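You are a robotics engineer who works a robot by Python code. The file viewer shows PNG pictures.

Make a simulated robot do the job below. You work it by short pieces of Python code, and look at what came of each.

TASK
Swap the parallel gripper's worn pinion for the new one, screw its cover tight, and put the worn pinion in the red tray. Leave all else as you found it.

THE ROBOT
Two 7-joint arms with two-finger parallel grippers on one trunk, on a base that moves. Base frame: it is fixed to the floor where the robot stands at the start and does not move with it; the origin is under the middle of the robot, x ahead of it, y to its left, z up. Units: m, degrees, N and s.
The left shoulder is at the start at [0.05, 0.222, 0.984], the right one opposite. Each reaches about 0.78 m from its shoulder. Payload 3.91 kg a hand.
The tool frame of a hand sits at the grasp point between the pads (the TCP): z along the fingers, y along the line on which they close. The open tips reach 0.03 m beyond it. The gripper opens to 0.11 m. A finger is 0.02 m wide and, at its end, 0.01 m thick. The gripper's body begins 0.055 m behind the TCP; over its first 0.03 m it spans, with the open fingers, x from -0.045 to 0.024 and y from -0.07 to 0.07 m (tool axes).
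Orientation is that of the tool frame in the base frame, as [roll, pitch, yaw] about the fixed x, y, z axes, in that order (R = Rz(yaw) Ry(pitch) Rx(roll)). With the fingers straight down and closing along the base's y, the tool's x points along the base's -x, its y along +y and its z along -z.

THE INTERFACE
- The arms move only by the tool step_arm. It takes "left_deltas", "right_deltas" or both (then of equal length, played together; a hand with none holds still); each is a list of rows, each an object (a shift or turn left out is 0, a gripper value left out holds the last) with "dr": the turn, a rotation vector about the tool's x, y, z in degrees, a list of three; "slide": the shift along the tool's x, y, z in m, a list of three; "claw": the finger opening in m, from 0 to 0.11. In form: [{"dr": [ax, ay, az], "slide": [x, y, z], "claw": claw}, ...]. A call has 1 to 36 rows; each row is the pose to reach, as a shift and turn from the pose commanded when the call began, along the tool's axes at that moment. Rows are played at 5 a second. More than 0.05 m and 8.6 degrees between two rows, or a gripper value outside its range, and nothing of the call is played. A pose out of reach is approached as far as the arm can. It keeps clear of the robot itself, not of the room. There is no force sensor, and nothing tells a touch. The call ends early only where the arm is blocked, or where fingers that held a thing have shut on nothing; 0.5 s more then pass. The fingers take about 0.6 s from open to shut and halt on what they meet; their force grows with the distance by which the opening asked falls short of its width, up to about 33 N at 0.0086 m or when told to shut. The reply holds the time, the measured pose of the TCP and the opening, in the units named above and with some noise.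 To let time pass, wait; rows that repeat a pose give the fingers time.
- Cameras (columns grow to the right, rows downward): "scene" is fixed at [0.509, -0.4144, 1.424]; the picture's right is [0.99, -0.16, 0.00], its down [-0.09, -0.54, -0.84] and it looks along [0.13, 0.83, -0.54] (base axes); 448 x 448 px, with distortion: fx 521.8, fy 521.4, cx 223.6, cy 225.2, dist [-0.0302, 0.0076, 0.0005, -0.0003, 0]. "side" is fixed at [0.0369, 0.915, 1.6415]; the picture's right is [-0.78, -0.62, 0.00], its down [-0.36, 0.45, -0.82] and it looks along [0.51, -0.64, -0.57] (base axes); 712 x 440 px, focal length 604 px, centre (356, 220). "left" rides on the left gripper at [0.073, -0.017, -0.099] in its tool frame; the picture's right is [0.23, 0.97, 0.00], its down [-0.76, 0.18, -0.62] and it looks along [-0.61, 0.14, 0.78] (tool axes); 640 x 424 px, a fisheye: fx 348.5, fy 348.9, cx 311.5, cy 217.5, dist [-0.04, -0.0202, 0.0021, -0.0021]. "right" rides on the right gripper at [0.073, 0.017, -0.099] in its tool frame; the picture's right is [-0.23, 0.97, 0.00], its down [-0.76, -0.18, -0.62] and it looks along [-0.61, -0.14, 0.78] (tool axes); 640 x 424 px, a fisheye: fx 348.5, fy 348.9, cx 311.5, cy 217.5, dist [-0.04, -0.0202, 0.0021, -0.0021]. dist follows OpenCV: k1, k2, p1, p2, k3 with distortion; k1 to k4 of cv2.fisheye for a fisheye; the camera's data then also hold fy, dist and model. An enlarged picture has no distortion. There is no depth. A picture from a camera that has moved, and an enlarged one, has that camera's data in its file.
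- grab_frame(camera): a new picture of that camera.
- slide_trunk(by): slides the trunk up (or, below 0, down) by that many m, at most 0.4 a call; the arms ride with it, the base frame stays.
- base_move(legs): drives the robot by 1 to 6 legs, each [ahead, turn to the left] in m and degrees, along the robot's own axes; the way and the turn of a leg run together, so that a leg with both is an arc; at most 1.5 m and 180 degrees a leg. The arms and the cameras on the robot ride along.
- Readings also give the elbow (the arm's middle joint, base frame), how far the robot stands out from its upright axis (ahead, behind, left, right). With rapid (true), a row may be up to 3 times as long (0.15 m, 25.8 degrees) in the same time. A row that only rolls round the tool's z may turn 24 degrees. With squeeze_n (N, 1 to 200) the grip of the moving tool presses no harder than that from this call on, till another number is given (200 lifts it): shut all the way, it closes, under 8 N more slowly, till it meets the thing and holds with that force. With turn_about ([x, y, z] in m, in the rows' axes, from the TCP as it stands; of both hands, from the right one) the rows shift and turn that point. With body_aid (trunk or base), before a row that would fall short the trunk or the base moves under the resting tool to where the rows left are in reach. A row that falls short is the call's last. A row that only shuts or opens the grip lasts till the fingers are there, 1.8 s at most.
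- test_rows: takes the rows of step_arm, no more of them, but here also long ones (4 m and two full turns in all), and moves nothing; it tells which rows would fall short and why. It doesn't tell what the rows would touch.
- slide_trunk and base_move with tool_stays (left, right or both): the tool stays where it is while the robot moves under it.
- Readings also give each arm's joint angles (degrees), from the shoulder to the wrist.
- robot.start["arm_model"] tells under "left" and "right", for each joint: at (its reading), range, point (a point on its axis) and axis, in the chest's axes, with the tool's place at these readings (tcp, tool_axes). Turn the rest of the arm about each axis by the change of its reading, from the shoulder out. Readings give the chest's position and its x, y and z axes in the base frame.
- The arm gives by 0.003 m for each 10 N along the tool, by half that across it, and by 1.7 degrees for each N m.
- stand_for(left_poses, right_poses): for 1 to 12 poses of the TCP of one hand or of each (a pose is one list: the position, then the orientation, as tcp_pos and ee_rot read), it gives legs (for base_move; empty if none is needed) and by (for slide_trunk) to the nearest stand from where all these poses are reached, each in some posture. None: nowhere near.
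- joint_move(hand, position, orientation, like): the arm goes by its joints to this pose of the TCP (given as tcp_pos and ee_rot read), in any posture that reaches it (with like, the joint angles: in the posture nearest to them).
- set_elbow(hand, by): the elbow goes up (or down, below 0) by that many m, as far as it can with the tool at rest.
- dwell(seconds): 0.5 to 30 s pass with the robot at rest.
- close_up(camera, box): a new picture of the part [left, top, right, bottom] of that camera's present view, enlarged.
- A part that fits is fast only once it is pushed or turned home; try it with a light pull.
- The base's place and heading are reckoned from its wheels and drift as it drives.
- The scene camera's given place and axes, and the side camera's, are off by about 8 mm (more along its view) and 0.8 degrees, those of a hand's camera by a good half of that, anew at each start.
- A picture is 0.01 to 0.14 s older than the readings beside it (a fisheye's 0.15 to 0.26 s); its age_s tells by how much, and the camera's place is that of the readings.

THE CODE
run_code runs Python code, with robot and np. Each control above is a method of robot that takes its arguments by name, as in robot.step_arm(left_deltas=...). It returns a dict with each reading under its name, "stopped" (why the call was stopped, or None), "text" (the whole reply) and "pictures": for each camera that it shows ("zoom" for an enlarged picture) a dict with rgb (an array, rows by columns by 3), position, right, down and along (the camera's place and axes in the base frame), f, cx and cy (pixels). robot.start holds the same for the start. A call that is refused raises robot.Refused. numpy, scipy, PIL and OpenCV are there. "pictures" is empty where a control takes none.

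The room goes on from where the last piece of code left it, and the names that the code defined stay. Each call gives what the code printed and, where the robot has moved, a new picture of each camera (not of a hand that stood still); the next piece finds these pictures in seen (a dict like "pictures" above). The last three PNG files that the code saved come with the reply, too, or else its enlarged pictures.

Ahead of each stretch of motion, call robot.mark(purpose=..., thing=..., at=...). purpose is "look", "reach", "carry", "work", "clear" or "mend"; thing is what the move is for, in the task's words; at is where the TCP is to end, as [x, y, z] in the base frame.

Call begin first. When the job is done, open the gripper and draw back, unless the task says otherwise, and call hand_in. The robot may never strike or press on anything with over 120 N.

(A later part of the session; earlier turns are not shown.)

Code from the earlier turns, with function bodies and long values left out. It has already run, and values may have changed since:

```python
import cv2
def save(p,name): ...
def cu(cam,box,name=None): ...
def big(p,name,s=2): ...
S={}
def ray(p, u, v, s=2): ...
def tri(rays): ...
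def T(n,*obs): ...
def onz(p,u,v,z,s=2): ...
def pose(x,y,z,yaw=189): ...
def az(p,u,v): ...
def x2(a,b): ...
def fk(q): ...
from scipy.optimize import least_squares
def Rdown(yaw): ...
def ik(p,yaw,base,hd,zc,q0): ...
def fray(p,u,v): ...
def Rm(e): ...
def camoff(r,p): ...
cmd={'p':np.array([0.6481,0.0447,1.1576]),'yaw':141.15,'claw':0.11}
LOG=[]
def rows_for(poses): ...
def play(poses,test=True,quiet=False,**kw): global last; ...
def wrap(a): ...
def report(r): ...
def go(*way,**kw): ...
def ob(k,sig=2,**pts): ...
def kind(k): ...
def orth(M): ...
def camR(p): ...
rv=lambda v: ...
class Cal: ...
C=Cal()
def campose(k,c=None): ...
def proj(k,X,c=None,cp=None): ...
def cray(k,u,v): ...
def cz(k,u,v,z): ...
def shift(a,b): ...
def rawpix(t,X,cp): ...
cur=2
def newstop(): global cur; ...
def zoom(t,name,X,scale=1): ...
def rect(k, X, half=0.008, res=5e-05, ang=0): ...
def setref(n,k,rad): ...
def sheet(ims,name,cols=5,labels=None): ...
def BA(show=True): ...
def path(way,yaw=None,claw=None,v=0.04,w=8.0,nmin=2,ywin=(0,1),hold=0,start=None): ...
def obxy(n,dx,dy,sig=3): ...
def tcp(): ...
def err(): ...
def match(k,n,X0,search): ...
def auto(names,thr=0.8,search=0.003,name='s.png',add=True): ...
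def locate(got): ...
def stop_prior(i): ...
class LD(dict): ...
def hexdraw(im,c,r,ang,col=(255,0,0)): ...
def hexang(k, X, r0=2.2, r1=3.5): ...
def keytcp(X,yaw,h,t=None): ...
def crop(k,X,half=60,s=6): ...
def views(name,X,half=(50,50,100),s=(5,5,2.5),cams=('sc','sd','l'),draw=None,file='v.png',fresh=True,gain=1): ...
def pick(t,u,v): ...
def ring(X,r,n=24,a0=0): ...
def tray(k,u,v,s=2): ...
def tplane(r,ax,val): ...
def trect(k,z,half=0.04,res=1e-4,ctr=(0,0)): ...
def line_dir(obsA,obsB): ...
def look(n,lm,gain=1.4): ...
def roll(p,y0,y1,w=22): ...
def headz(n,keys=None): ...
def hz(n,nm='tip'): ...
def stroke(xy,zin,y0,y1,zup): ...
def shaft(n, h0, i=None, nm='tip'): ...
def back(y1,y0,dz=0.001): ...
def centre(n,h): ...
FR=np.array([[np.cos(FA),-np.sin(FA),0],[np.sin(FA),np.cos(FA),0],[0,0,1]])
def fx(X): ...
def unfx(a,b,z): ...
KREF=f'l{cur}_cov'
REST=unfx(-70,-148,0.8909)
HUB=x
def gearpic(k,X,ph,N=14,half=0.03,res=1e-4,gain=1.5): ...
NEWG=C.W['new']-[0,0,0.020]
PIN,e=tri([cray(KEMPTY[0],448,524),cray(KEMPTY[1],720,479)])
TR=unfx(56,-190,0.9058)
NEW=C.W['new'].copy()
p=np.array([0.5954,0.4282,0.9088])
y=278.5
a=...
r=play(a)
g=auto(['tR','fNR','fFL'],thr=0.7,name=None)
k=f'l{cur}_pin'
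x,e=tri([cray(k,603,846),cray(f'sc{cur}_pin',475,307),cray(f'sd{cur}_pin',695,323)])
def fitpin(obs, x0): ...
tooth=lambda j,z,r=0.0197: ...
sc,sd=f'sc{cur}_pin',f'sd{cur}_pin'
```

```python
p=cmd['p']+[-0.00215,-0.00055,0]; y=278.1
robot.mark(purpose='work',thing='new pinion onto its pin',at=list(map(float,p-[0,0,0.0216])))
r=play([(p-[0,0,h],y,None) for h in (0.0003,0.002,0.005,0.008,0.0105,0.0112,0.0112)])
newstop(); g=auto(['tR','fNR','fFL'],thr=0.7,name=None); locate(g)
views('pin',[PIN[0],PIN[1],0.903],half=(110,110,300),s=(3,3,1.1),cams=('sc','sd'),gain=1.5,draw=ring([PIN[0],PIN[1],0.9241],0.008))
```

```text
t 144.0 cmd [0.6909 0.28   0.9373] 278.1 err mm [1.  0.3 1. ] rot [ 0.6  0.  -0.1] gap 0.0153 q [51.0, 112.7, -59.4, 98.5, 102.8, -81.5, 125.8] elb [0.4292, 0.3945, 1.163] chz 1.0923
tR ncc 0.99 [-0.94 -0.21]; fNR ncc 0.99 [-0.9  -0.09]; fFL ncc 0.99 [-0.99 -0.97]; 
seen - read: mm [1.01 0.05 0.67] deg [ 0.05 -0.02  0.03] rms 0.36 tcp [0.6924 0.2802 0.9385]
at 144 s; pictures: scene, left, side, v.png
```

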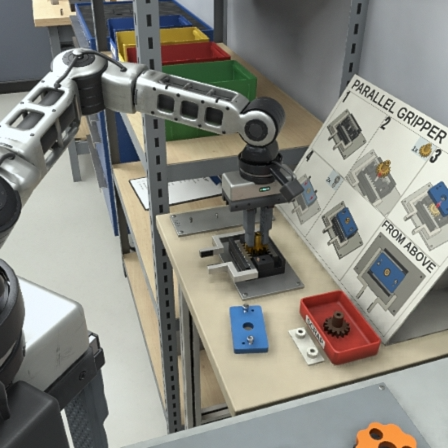

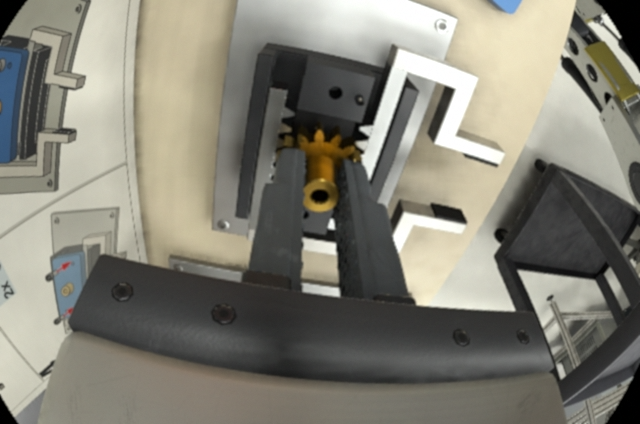

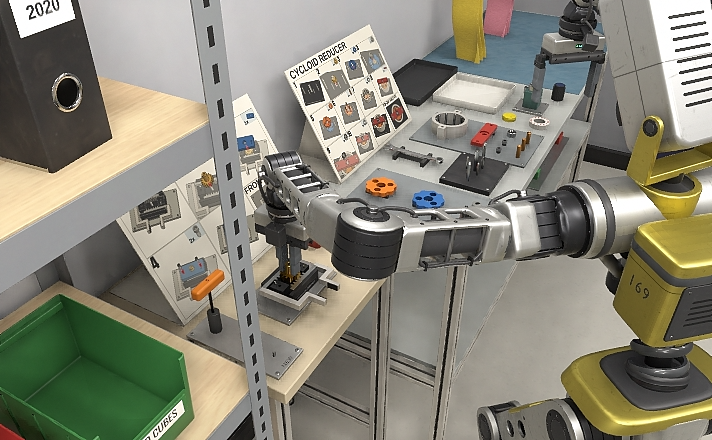

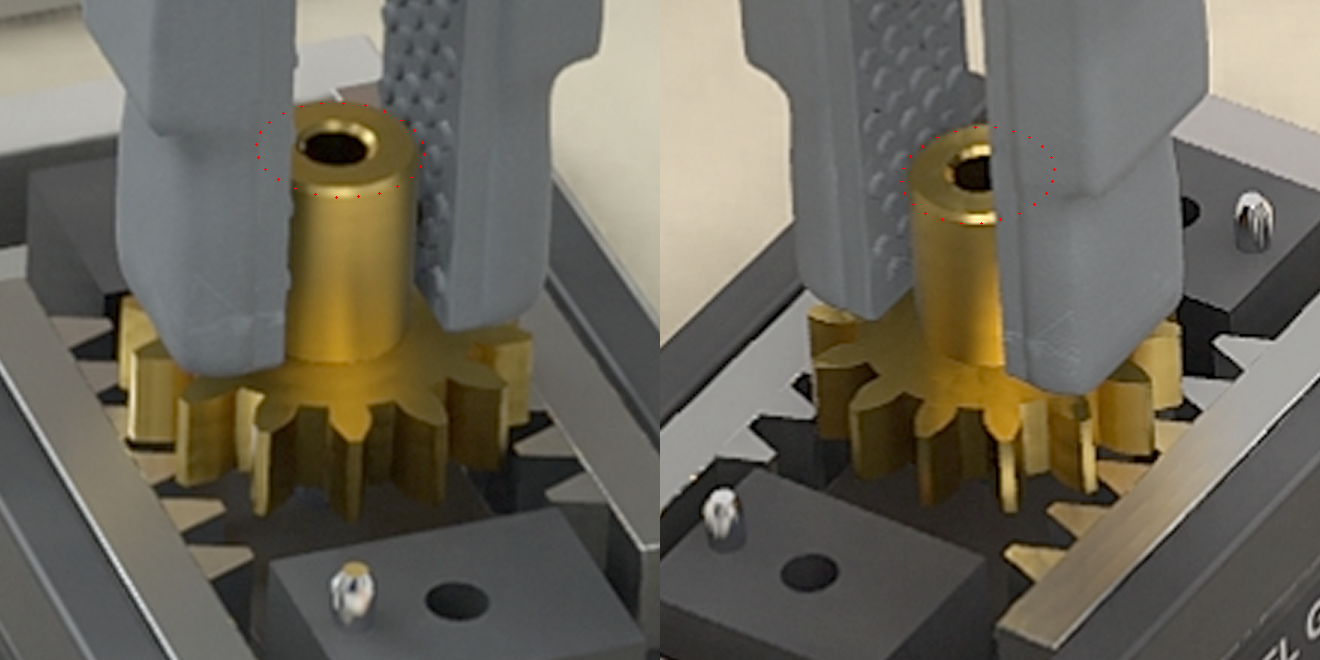

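```python
p=cmd['p']+[0.0005,0.0001,0]
r=play([(p-[0,0,h],y,None) for h in (0.0005,0.0018,0.003,0.004)])
if err()[2]<0.002:
    r=play([(p-[0,0,h],y,None) for h in (0.006,0.0085,0.0105,0.0113,0.0113)])
newstop(); g=auto(['tR','fNR','fFL'],thr=0.7,name=None); locate(g)
views('pin',[PIN[0],PIN[1],0.900],half=(110,110,300),s=(3,3,1.1),cams=('sc','sd'),gain=1.5,draw=ring([PIN[0],PIN[1],0.9137],0.008))
```

```text
t 145.0 cmd [0.6914 0.2801 0.9333] 278.1 err mm [0.6 0.2 1.4] rot [ 0.5  0.1 -0.1] gap 0.0153 q [50.8, 112.5, -59.9, 98.5, 102.6, -81.0, 125.8] elb [0.4295, 0.397, 1.1671] chz 1.0923
t 146.2 cmd [0.6914 0.2801 0.926 ] 278.1 err mm [0.5 1.  0.7] rot [ 0.5  0.  -0.1] gap 0.0153 q [50.6, 112.4, -60.9, 98.6, 102.5, -79.6, 125.8] elb [0.4305, 0.3923, 1.1607] chz 1.0923
tR ncc 0.99 [-0.79  0.37]; fNR ncc 0.99 [-0.77  0.51]; fFL ncc 0.99 [-0.83 -0.39]; 
seen - read: mm [ 0.87 -0.53  0.62] deg [ 0.05 -0.02  0.04] rms 0.34 tcp [0.6925 0.28   0.927 ]
at 146 s; pictures: scene, left, side, v.png
```

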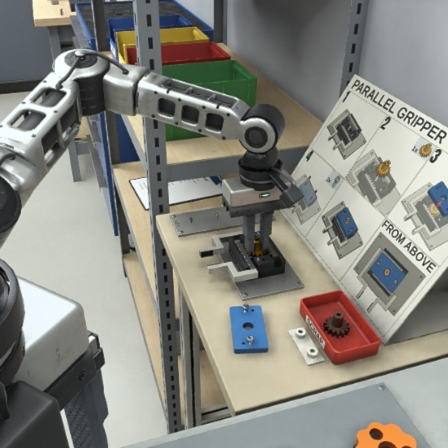

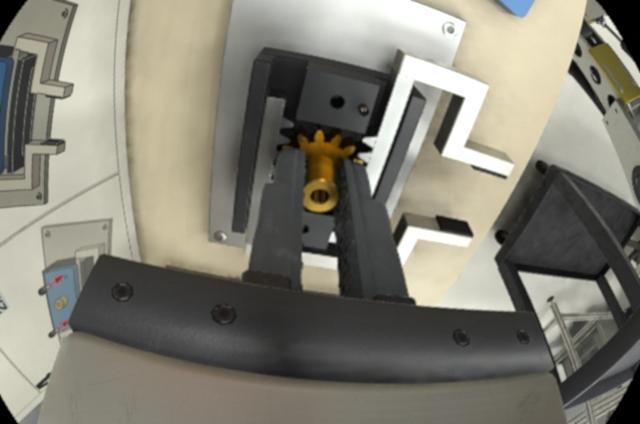

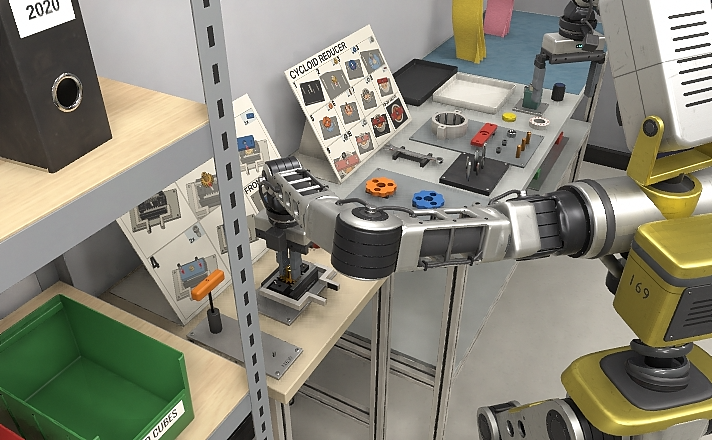

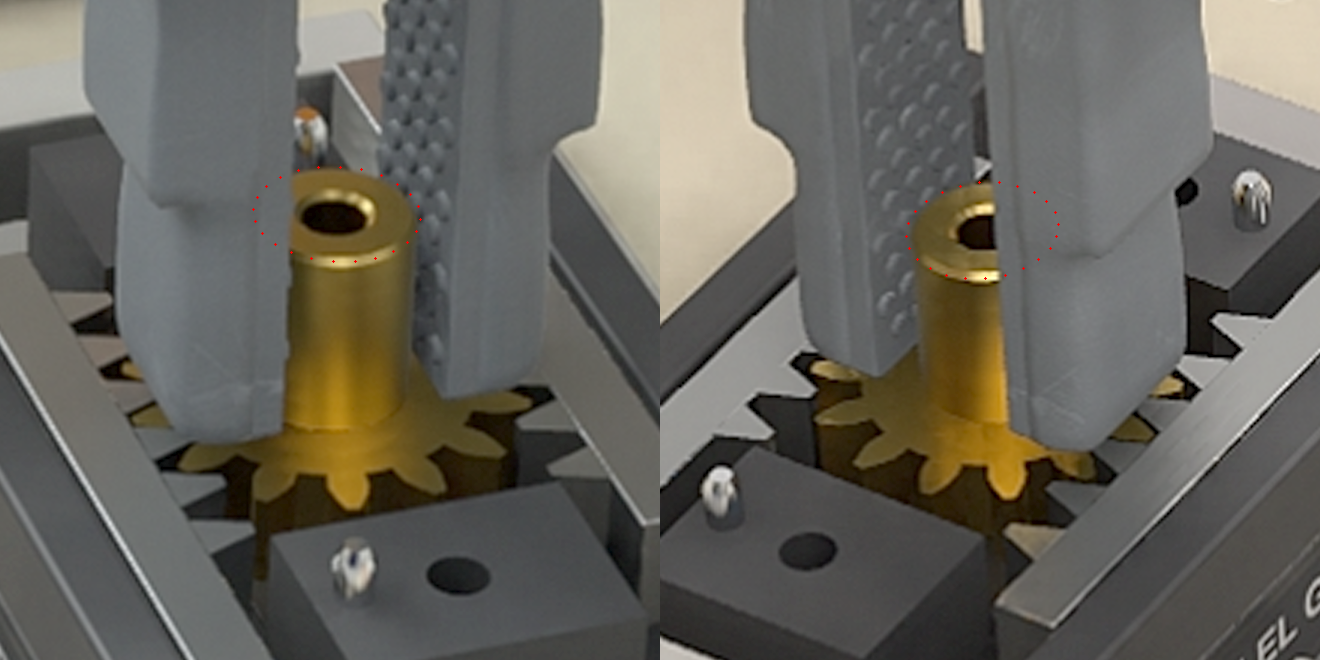

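```python
p=cmd['p'].copy()
robot.mark(purpose='clear',thing='new pinion',at=list(map(float,p+[0,0,0.03])))
r=play([(p,y,0.03)])
robot.mark(purpose='reach',thing='cover',at=list(map(float,REST)))
ps=path([p+[0,0,0.027],unfx(-25,-55,0.958),unfx(-66,-140,0.935),REST+[0,0,0.02]],yaw=264,hold=2,ywin=(0.25,0.9))
ps=[(a,b,0.064 if i>1 else 0.03) for i,(a,b,c) in enumerate(ps)]
r=play(ps)
newstop(); k=zoom('l','cov',REST-[0,0,0.022],2.4); big(S[k],'a.png')
k=zoom('sd','open',HUB); big(S[k],'b.png')
k=zoom('sc','cov',REST-[0,0,0.022])
```

```text
t 146.8 cmd [0.6914 0.2801 0.926 ] 278.1 err mm [-0.1 -0.5  0.6] rot [ 0.   0.2 -0.1] gap 0.0305 q [50.4, 112.1, -60.9, 98.6, 102.5, -80.0, 126.0] elb [0.429, 0.3955, 1.1629] chz 1.0922
t 149.3 cmd [0.6454 0.1239 0.9109] 264.0 err mm [ 0.5 -1.8  0.1] rot [-0.1 -0.1 -0.1] gap 0.0641 q [45.0, 96.3, -46.5, 117.0, 93.6, -86.8, 145.2] elb [0.4903, 0.3635, 1.1194] chz 1.0923
at 149 s; pictures: scene, left, side, a.png, b.png
```

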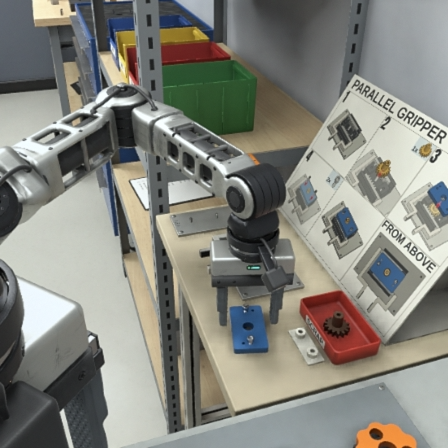

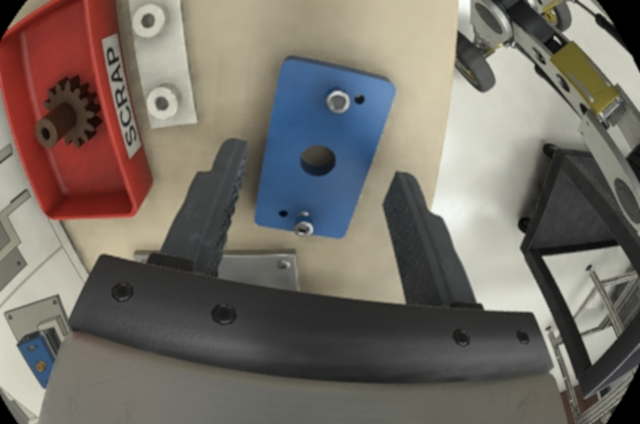

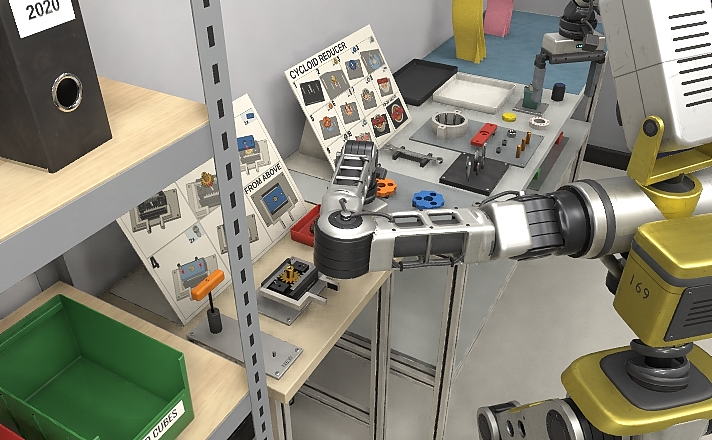

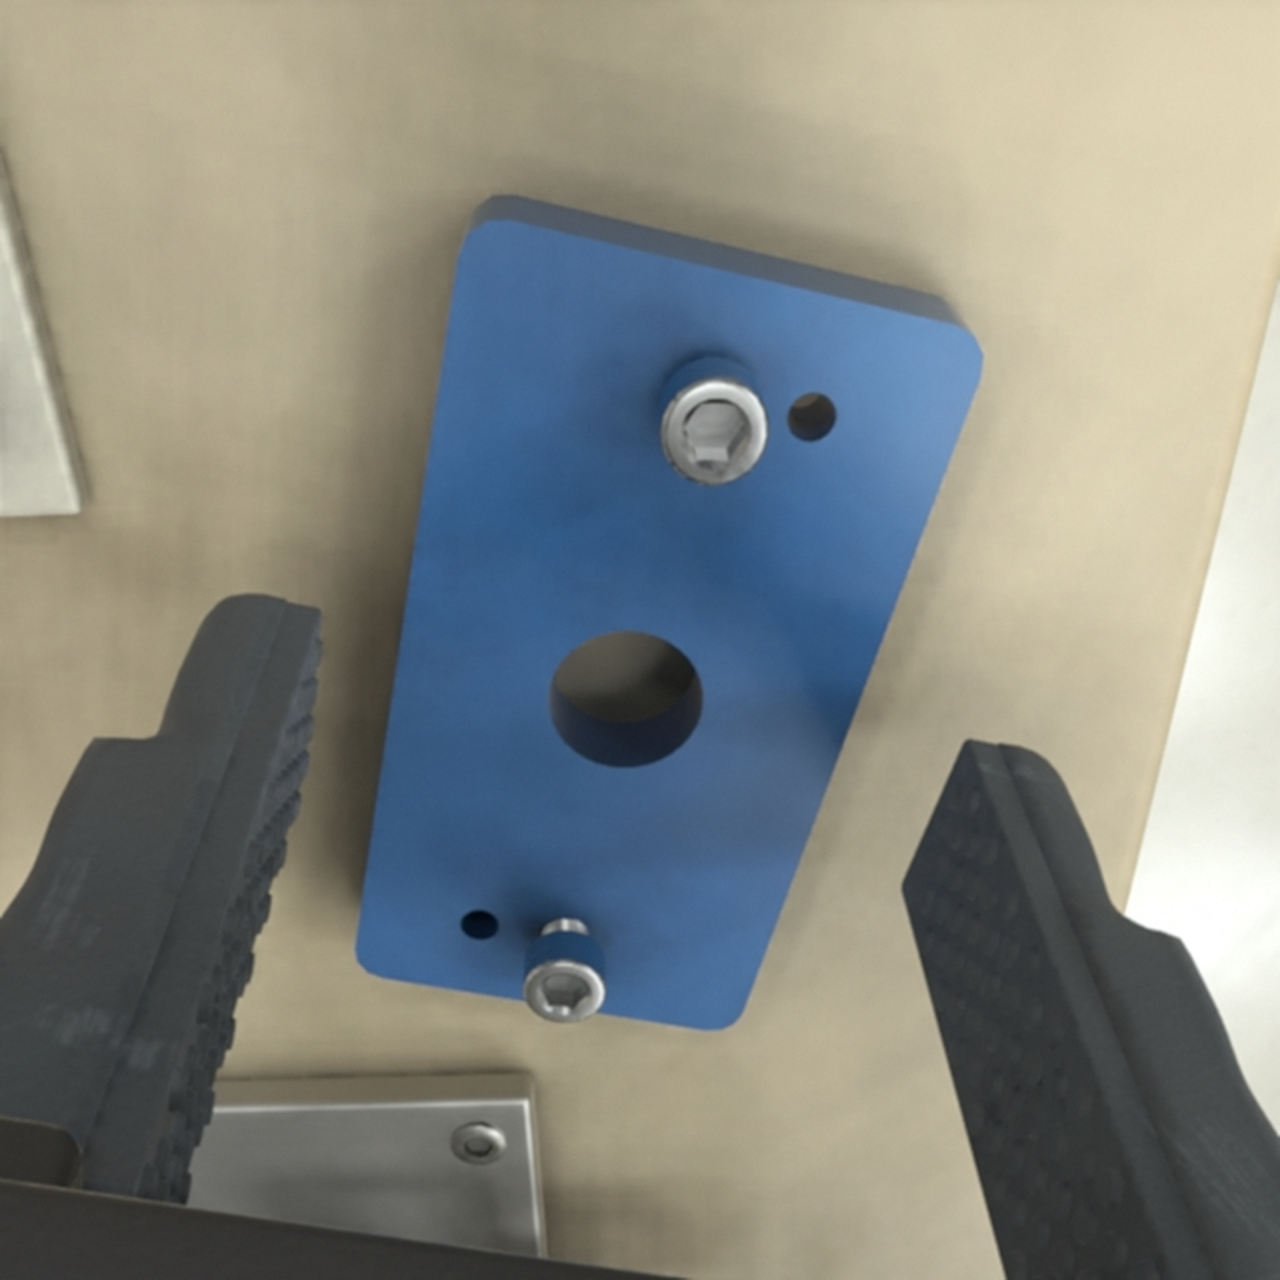

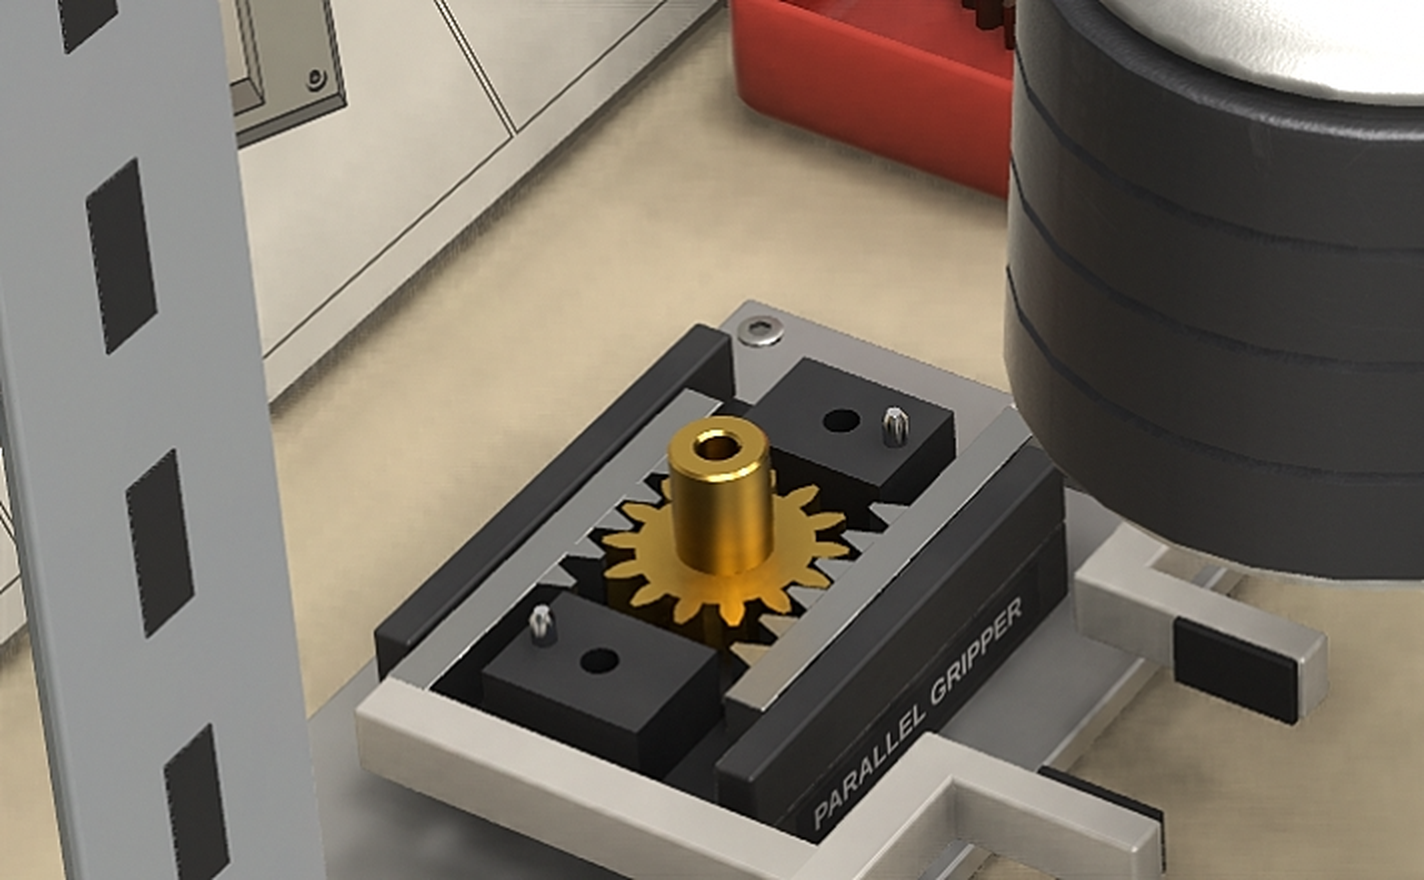

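```python
def cover_in_tool(k,a,b,s=2):
    ra,rb=tray(k,*a,s),tray(k,*b,s); L=np.linalg.norm(C.W['dL']-C.W['dR'])
    z=least_squares(lambda z:(np.linalg.norm(tplane(ra,2,z[0])-tplane(rb,2,z[0]))-L)*1e3,[0.03]).x[0]
    A,B=tplane(ra,2,z),tplane(rb,2,z); d=A-B
    return (A+B)/2,np.degrees(np.arctan2(d[1],d[0]))
print('before',cover_in_tool(KREF,(422.5,182.5),(231,458),1))
c,a=cover_in_tool(f'l{cur}_cov',(812,416),(479,924)); print(c,a)
y=264; p=cmd['p']+Rdown(y)@(c-[0,0,0.0224]); print(p,REST)
assert np.linalg.norm(p-REST)<0.003
robot.mark(purpose='reach',thing='cover',at=list(map(float,p)))
r=play(path([p],v=0.012,claw=0.058)+[(p,y,0.058),(p,y,0.0)])
assert 0.047<r['left_finger_gap']<0.051
robot.mark(purpose='carry',thing='cover',at=[float(PIN[0]),float(PIN[1]),0.927])
a=[(p+[0,0,h],y,None) for h in (0.002,0.006,0.014)]
a+=path([unfx(-62,-132,0.94),unfx(-35,-72,0.968),unfx(-4,-8,0.964),[PIN[0]-0.0005,PIN[1],0.949]],yaw=278.5,start=a[-1][:2],v=0.03,hold=2,ywin=(0.1,0.8))
r=play(a)
newstop(); g=auto(['fNR','fFL','nFR'],thr=0.7,name=None); locate(g)
k=zoom('l','cov',PIN+[0,0,0.025],2.4); big(S[k],'a.png')
k=zoom('sc','cov',PIN+[0,0,0.015]); big(S[k],'b.png'); k=zoom('sd','cov',PIN+[0,0,0.015]); big(S[k],'c.png')
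```

```text
before (array([0.0001, 0.0001, 0.0223]), np.float64(16.996644720283705))
[ 0.0001 -0.0004  0.0413] 16.86360139466305
[0.6458 0.1237 0.892 ] [0.6454 0.1239 0.8909]
t 151.0 cmd [0.6458 0.1237 0.892 ] 264.0 err mm [ 1.9 -0.4  1.2] rot [ 0.2 -0.2  0. ] gap 0.0493 q [43.3, 96.4, -48.6, 117.0, 91.8, -83.1, 145.1] elb [0.4903, 0.3635, 1.1194] chz 1.0923
t 154.5 cmd [0.6923 0.2805 0.949 ] 278.5 err mm [1.9 1.3 0.3] rot [-0.1 -0.1 -0.1] gap 0.0493 q [50.2, 112.6, -57.0, 97.1, 103.7, -83.9, 125.4] elb [0.431, 0.3932, 1.1643] chz 1.093
fNR ncc 0.99 [-0.42 -0.09]; fFL ncc 0.23 [ 1.11 -2.73]; nFR ncc 0.43 [-2.7   0.37]; 
seen - read: mm [ 0.34  0.08 -0.13] deg [ 0.   -0.    0.01] rms 0.05 tcp [0.6936 0.2812 0.949 ]
at 155 s; pictures: scene, left, side, a.png, b.png, c.png
```

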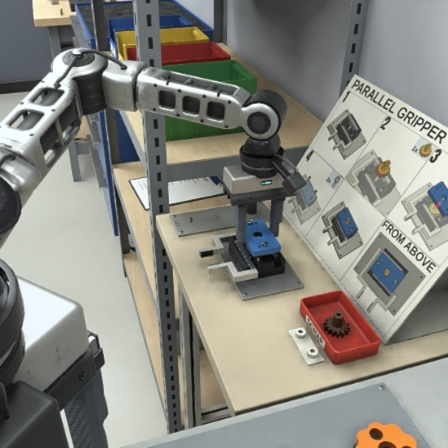

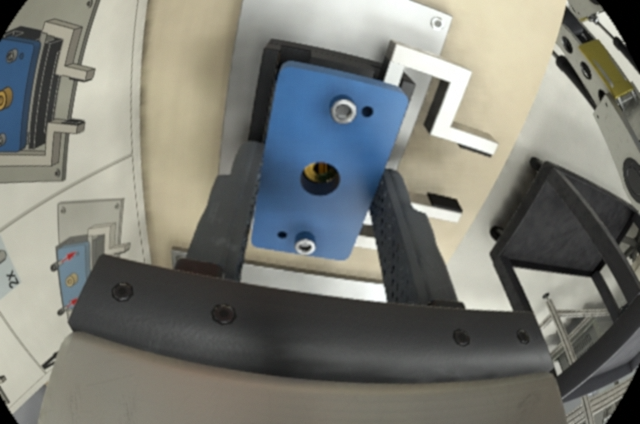

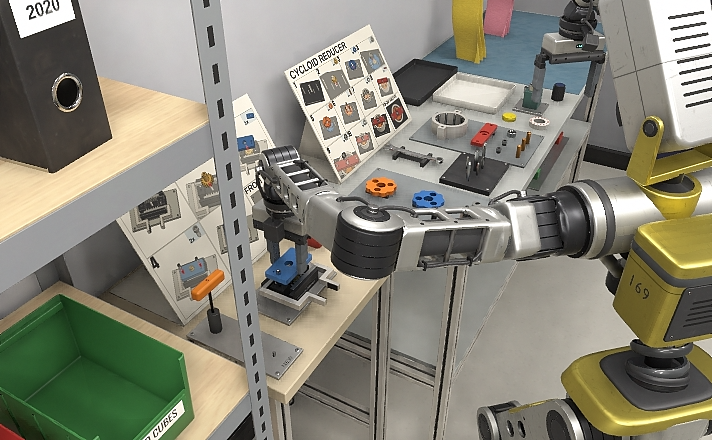

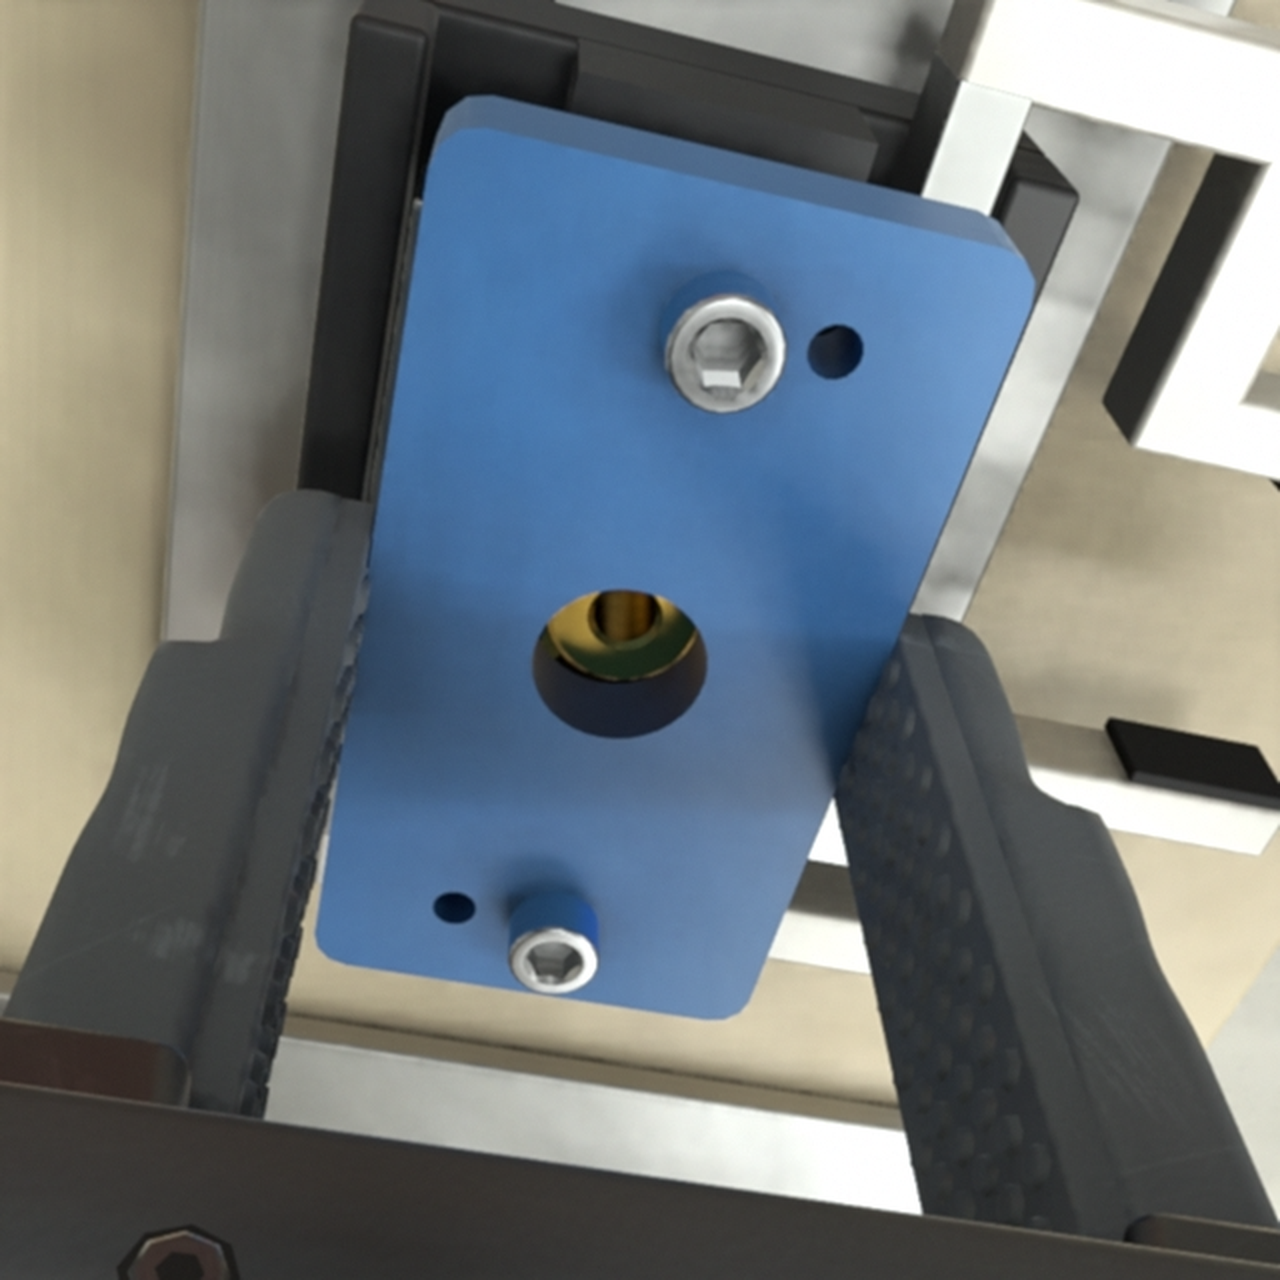

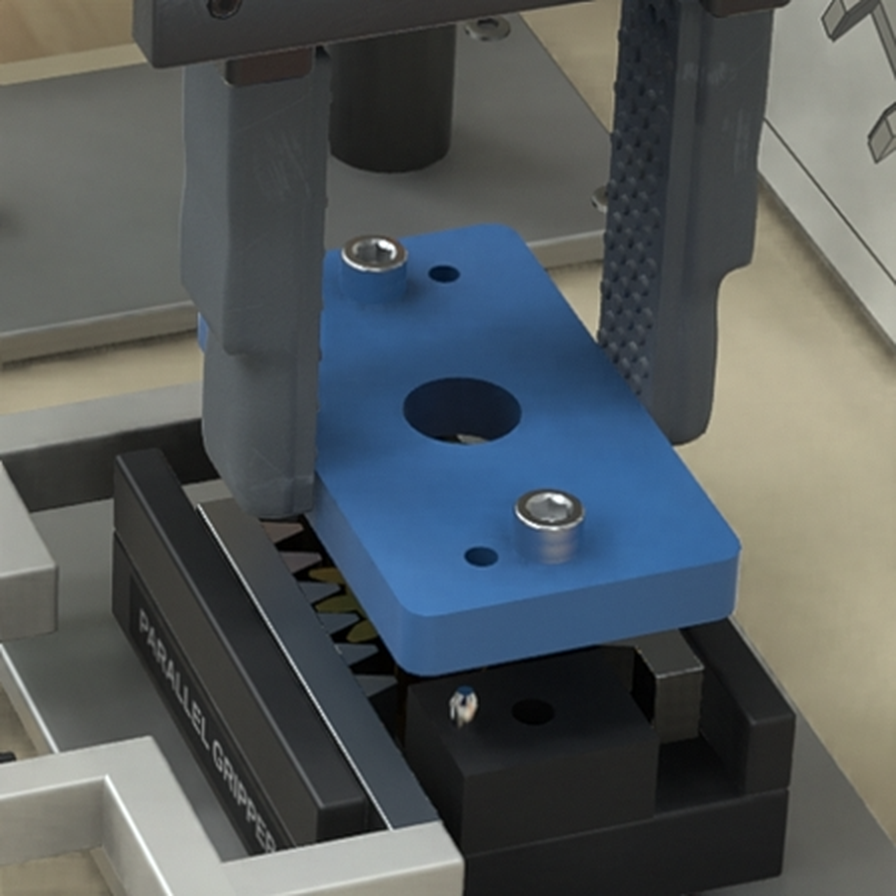

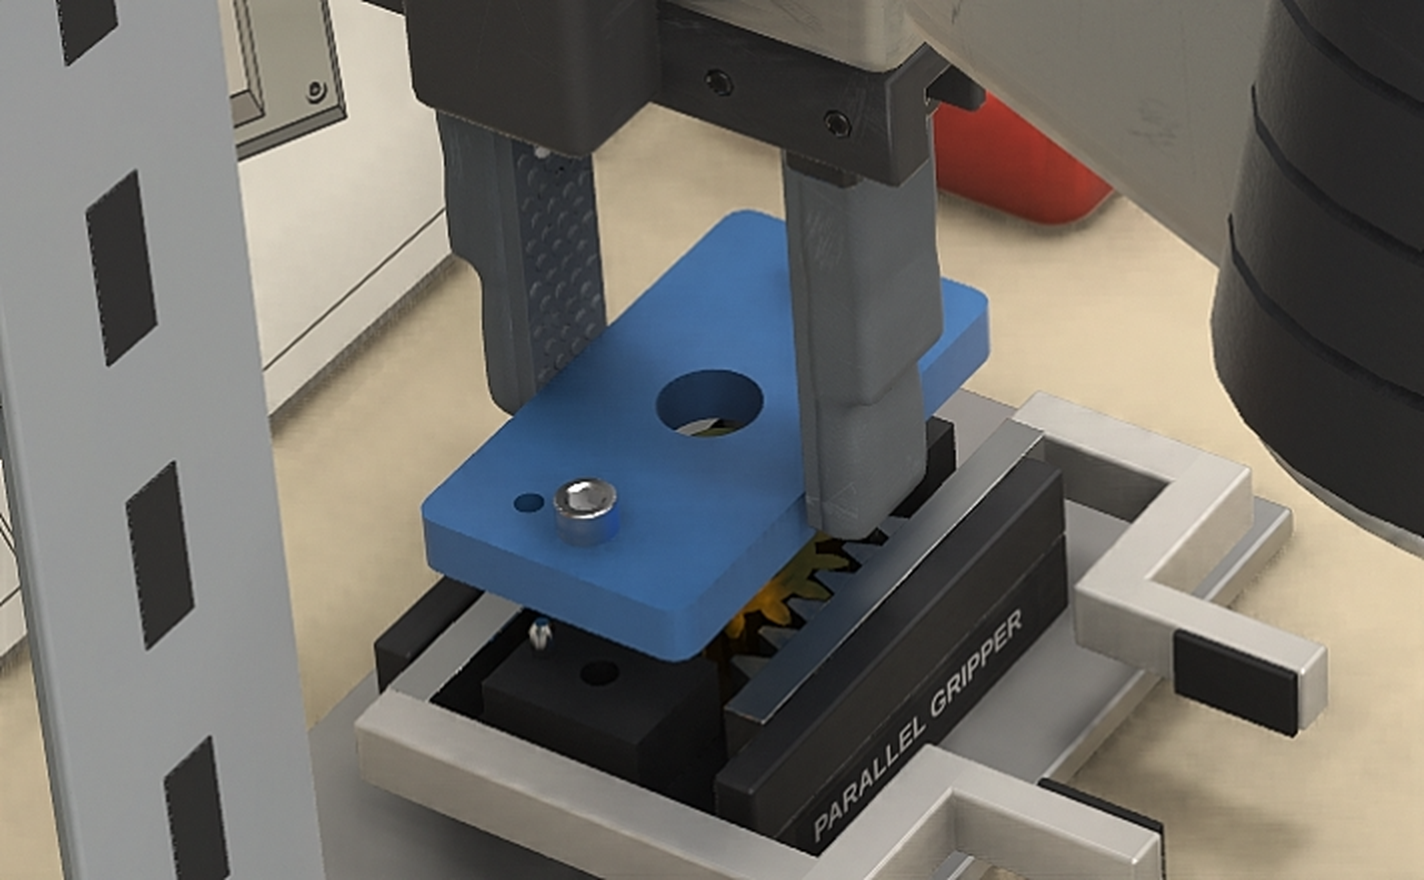

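```python
k,sc,sd=f'l{cur}_cov',f'sc{cur}_cov',f'sd{cur}_cov'
print(cover_in_tool(k,(835,352),(454,907)))
A,e=tri([cray(sc,444,273),cray(sd,528,502)]); print('dL',(A-C.W['dL'])*1e3,e)
A,e=tri([cray(sc,444,273),cray(sd,528,502),cray(k,454,907)]); print('dL',(A-C.W['dL'])*1e3,e)
B,e=tri([cray(sc,481,556),cray(k,835,352)]); print('dR',(B-C.W['dR'])*1e3,e)
M,e=tri([cray(sc,462,411),cray(sd,710,403)]); print('mid',(M-(C.W['dR']+C.W['dL'])/2)*1e3,e)
M,e=tri([cray(sc,462,411),cray(sd,710,403),cray(k,620,667)]); print('mid',(M-(C.W['dR']+C.W['dL'])/2)*1e3,e)
print('hub',(cz(k,625,613,0.9136)-PIN)*1e3,(cz(f'sd{cur-1}_open',718,446,0.9136)-PIN)*1e3)
```

```text
(array([ 0.0013, -0.    ,  0.0234]), np.float64(16.864373228584288))
dL [ 0.7466 -0.2808 19.4689] [1.1816861840675423e-06, 1.1816861839041285e-06]
dL [ 0.6381 -0.0856 19.6441] [0.00028067892981752606, 7.15446070920641e-05, 0.00029951364872522605]
dR [ 0.9761 -0.2419 19.2811] [0.00018103029193928331, 0.0001810302919394091]
mid [ 0.8561 -0.5337 19.2478] [5.8475313900925034e-05, 5.8475313901157236e-05]
mid [ 0.7215 -0.2278 19.4349] [0.0003625444417382089, 0.00016536031666351957, 0.00040013152406245816]
hub [-0.2042  0.188  11.4929] [-0.1294 -0.4427 11.4929]
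at 155 s; pictures: none, as the robot has not moved
```

```python
p=cmd['p']+[-0.0009,0.0003,0]; y=278.3
robot.mark(purpose='work',thing='cover onto its dowels',at=list(map(float,p-[0,0,0.0195])))
r=play([(p-[0,0,h],y,None) for h in (0,0.001,0.0025,0.0045)])
if err()[2]<0.002:
    r=play([(p-[0,0,h],y,None) for h in (0.007,0.01,0.012,0.0125,0.0125)])
newstop()
h=0.0193-(p[2]-cmd['p'][2])
views('cov',PIN+[0,0,0.008],half=(130,130,300),s=(3,3,1.1),cams=('sc','sd'),gain=1.3,draw=np.r_[ring(C.W['dL']+[0,0,h],0.0023,12),ring(C.W['dR']+[0,0,h],0.0023,12)])
```

```text
t 155.6 cmd [0.6914 0.2808 0.9445] 278.3 err mm [-0.2  1.3 -0.7] rot [0.  0.  0.1] gap 0.0493 q [50.2, 112.9, -57.9, 97.8, 103.7, -82.8, 125.6] elb [0.4306, 0.3936, 1.1637] chz 1.093
t 156.7 cmd [0.6914 0.2808 0.9365] 278.3 err mm [1.6 0.4 0.4] rot [0.  0.  0.1] gap 0.0493 q [49.9, 112.5, -58.9, 97.8, 103.3, -81.6, 125.8] elb [0.4294, 0.3962, 1.1623] chz 1.093
at 157 s; pictures: scene, left, side, v.png
```

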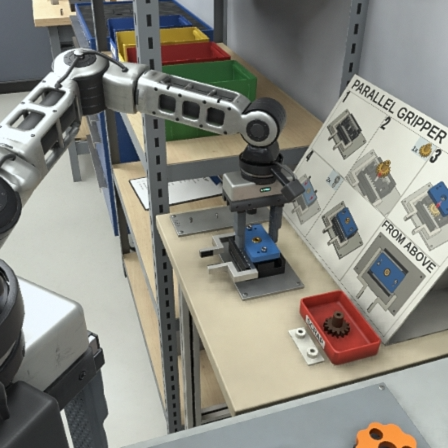

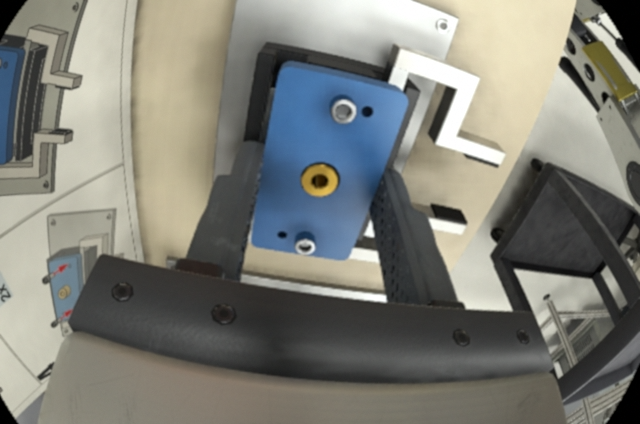

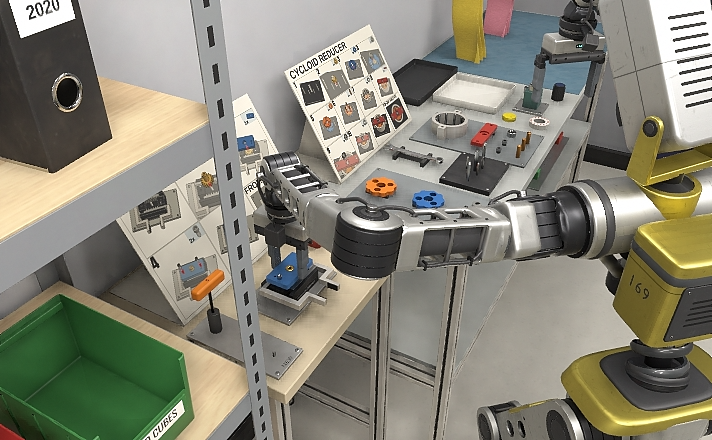

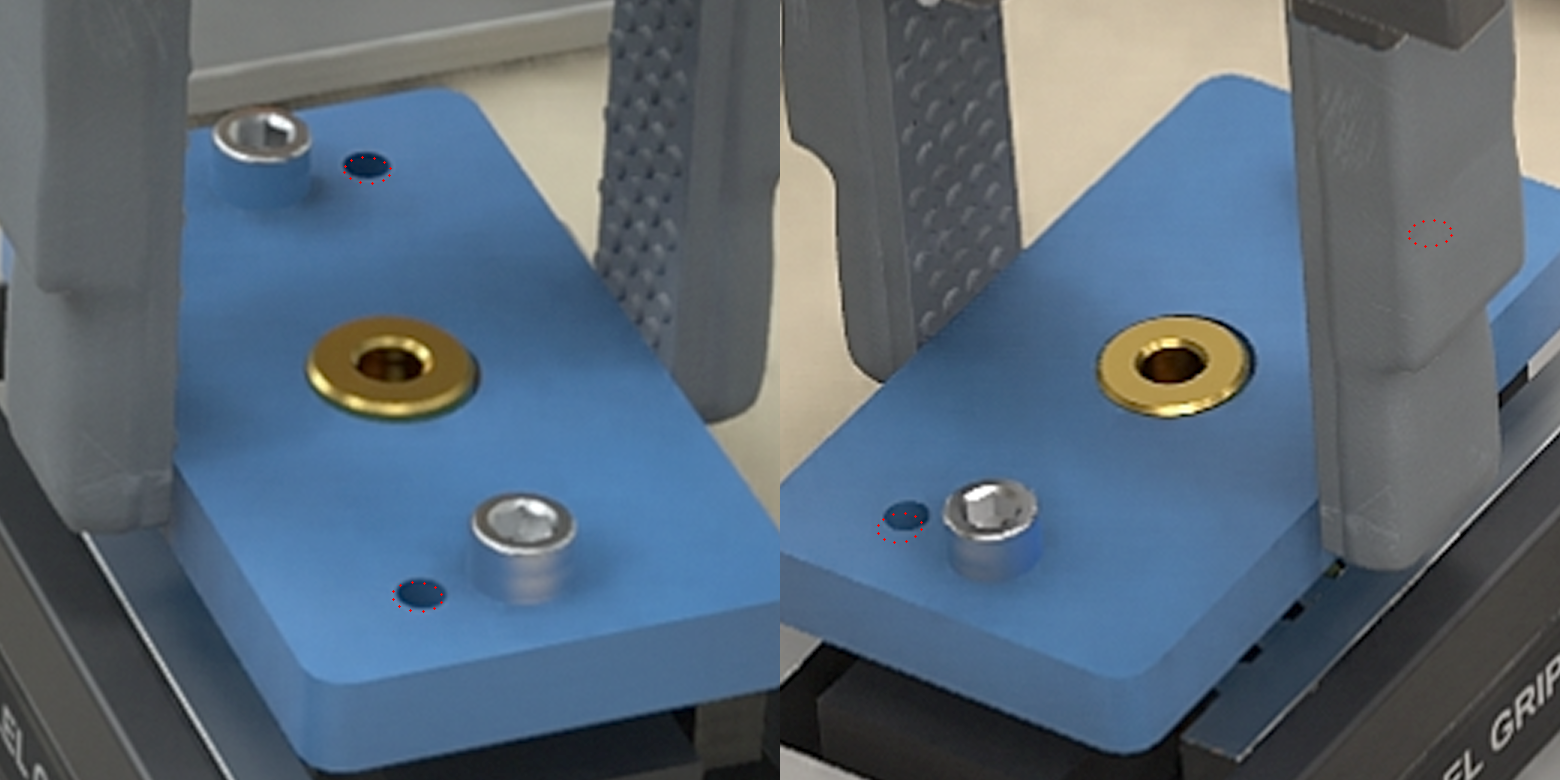

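```python
A,e=tri([cray(*pick('sc',367,165)),cray(*pick('sd',906,516))]); d=A-C.W['dL']; print(d*1e3,e)
p=cmd['p']-[d[0]*0.8,d[1]*0.8,0]; H=d[2]-0.0002
r=play([(p-[0,0,h],y,None) for h in (0.0003,0.0015,0.003,0.0045,0.006,H,H+0.001,H+0.0013,H+0.0013)])
newstop()
views('cov',PIN+[0,0,0.003],half=(130,130,300),s=(3,3,1.1),cams=('sc','sd'),gain=1.3,draw=np.r_[ring(C.W['dL'],0.0023,12),ring(C.W['dR'],0.0023,12)])
print(headz('sL',[f'sc{cur}_cov',f'sd{cur}_cov']),headz('sR',[f'sc{cur}_cov']))
```

```text
[-0.2508 -0.8104  7.9434] [3.762358610492688e-05, 3.762358610497918e-05]
t 158.6 cmd [0.6916 0.2815 0.9275] 278.3 err mm [1.6 0.1 1.1] rot [-0.1 -0.3  0.2] gap 0.0493 q [49.8, 112.4, -60.2, 97.7, 103.5, -80.1, 125.3] elb [0.4322, 0.3903, 1.1624] chz 1.093
[np.float64(3.98), np.float64(3.82)] [np.float64(3.8)]
at 159 s; pictures: scene, left, side, v.png
```

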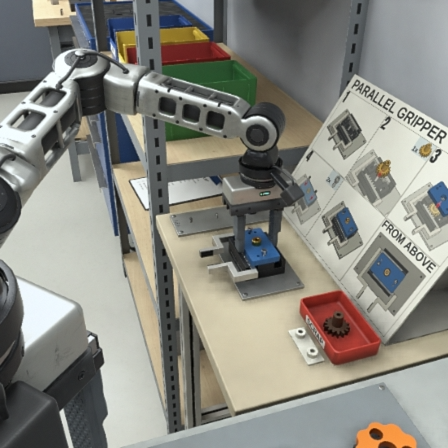

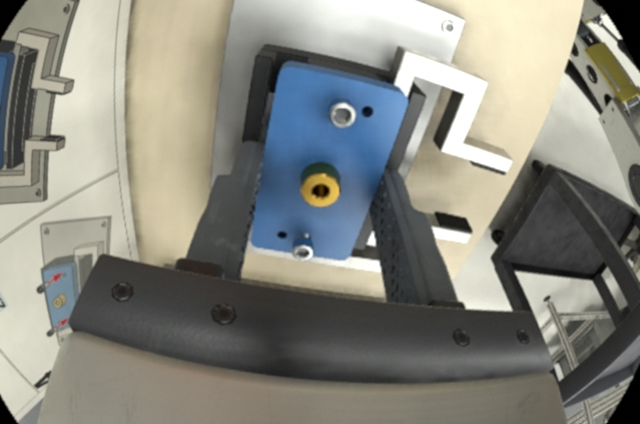

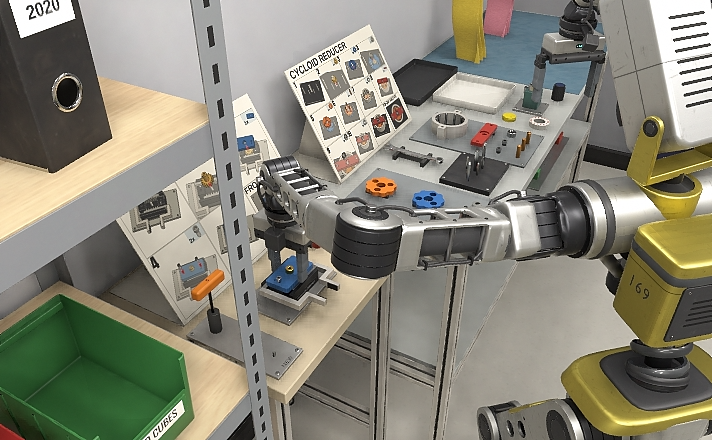

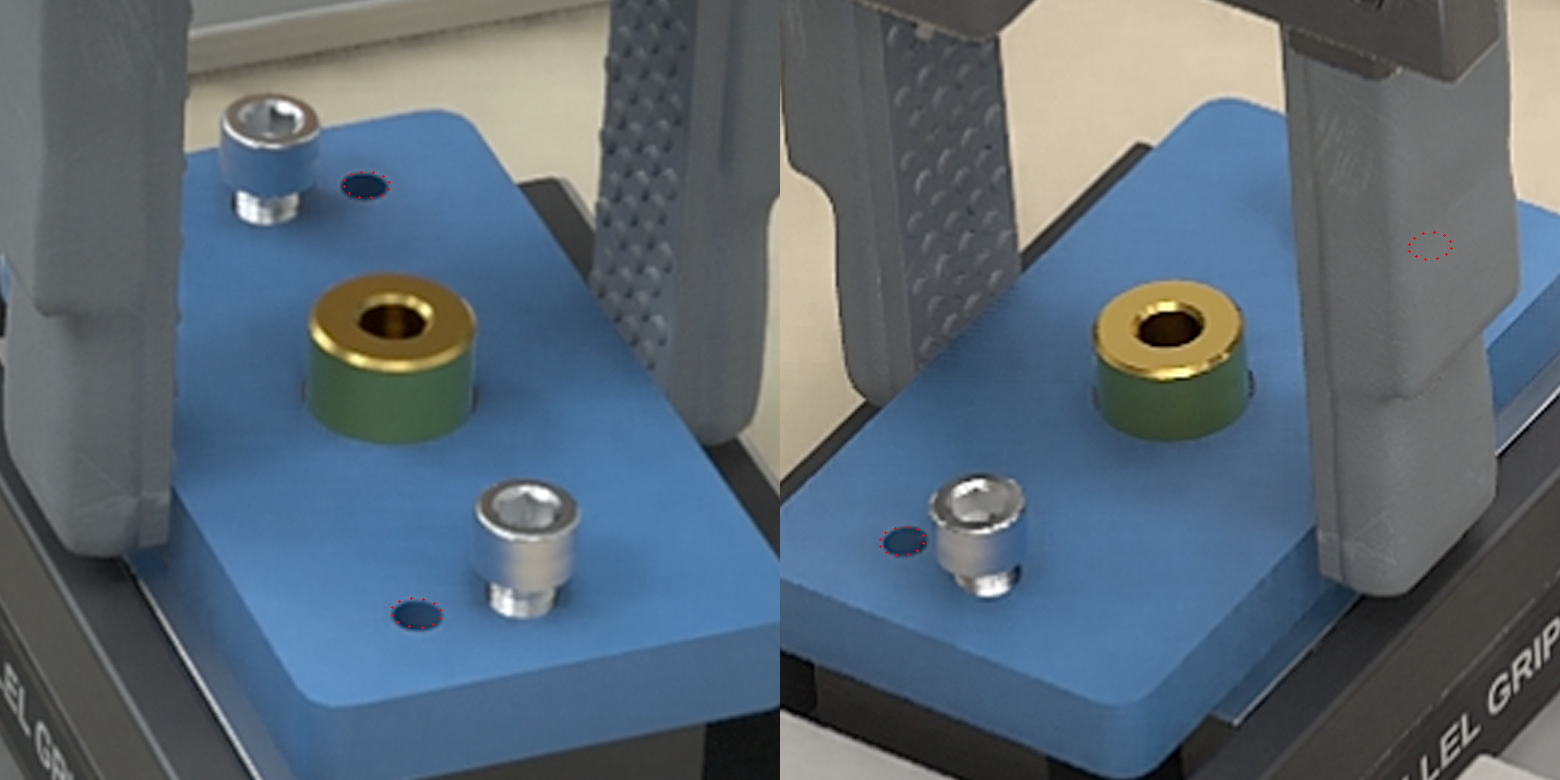

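```python
g=auto(['dL','dR','fNR'],thr=0.7,name=None); locate(g)
ims=[]
for n in ['sL','sR']:
    X=C.W[n]+[0,0,0.0039]; k=zoom('l',n+'hex',X); q,d=match(k,n,X,0.002); b,im=hexang(k,X+d); print(n,q,d*1e3,b); ims.append(im)
sheet(ims,'a.png')
k1=zoom('sc','five',C.W['five']); k2=zoom('sd','five',C.W['five'])
p=cmd['p'].copy()
robot.mark(purpose='clear',thing='cover',at=list(map(float,p+[0,0,0.03])))
r=play([(p,y,0.062)])
robot.mark(purpose='reach',thing='hex key',at=[0.721,0.4467,0.966])
ps=path([p+[0,0,0.03],[0.700,0.325,1.02],[0.716,0.42,1.035],[0.7205,0.4465,1.02]],yaw=278.5,hold=2)
ps=[(a,b,0.04 if a[2]>0.96 else 0.062) for a,b,c in ps]
r=play(ps)
newstop(); g=auto(['nNL','nNR','nFR','nFL'],name=None); locate(g)
k=zoom('l','key',C.W['five'],1.6); q,d=match(k,'five',C.W['five'],0.005); print(q,d*1e3)
im=rect(k,C.W['five']-[0,0,0.003],0.04,0.0001,8.5); cv2.drawMarker(im,(400,400),(255,0,0),0,30,1); cv2.rectangle(im,(320,50),(480,750),(0,255,0),1); sheet([im],'s.png')
```

```text
dL ncc 0.99 [-0.41 -0.5 ]; dR ncc 0.99 [-0.07 -0.39]; fNR ncc 0.99 [0.23 0.17]; 
seen - read: mm [0.42 0.05 0.77] deg [-0.09  0.03 -0.09] rms 0.78 tcp [0.6928 0.2816 0.9288]
sL 0.58210874 [0.4864 0.6333 0.    ] (np.float64(113.2619288698822), np.float64(22.0), np.float64(2.7499999999999987))
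sR 0.63910705 [0.2109 0.2421 0.    ] (np.float64(254.92780588345326), np.float64(19.0), np.float64(2.5499999999999994))
t 159.2 cmd [0.6916 0.2815 0.9275] 278.3 err mm [ 0.  -0.2 -0.6] rot [0.1 0.2 0.1] gap 0.0623 q [49.6, 112.3, -60.2, 98.0, 103.0, -80.1, 125.7] elb [0.4322, 0.3903, 1.1624] chz 1.0929
t 161.7 cmd [0.7205 0.4465 1.02  ] 278.5 err mm [ 1.8  0.2 -1.2] rot [ 0.1  0.  -0.3] gap 0.0402 q [48.4, 109.6, -47.4, 57.2, 99.4, -99.1, 90.6] elb [0.442, 0.387, 1.1582] chz 1.0928
nNL ncc 0.99 [ 0.22 -0.2 ]; nNR ncc 0.99 [ 0.25 -0.37]; nFR ncc 0.99 [0.52 0.03]; nFL ncc 0.99 [0.41 0.08]; 
seen - read: mm [-0.43  0.12 -0.37] deg [ 0.    0.01 -0.06] rms 0.18 tcp [0.721  0.4467 1.019 ]
0.9952209 [0.3352 0.1094 0.    ]
at 162 s; pictures: scene, left, side, a.png, s.png
```

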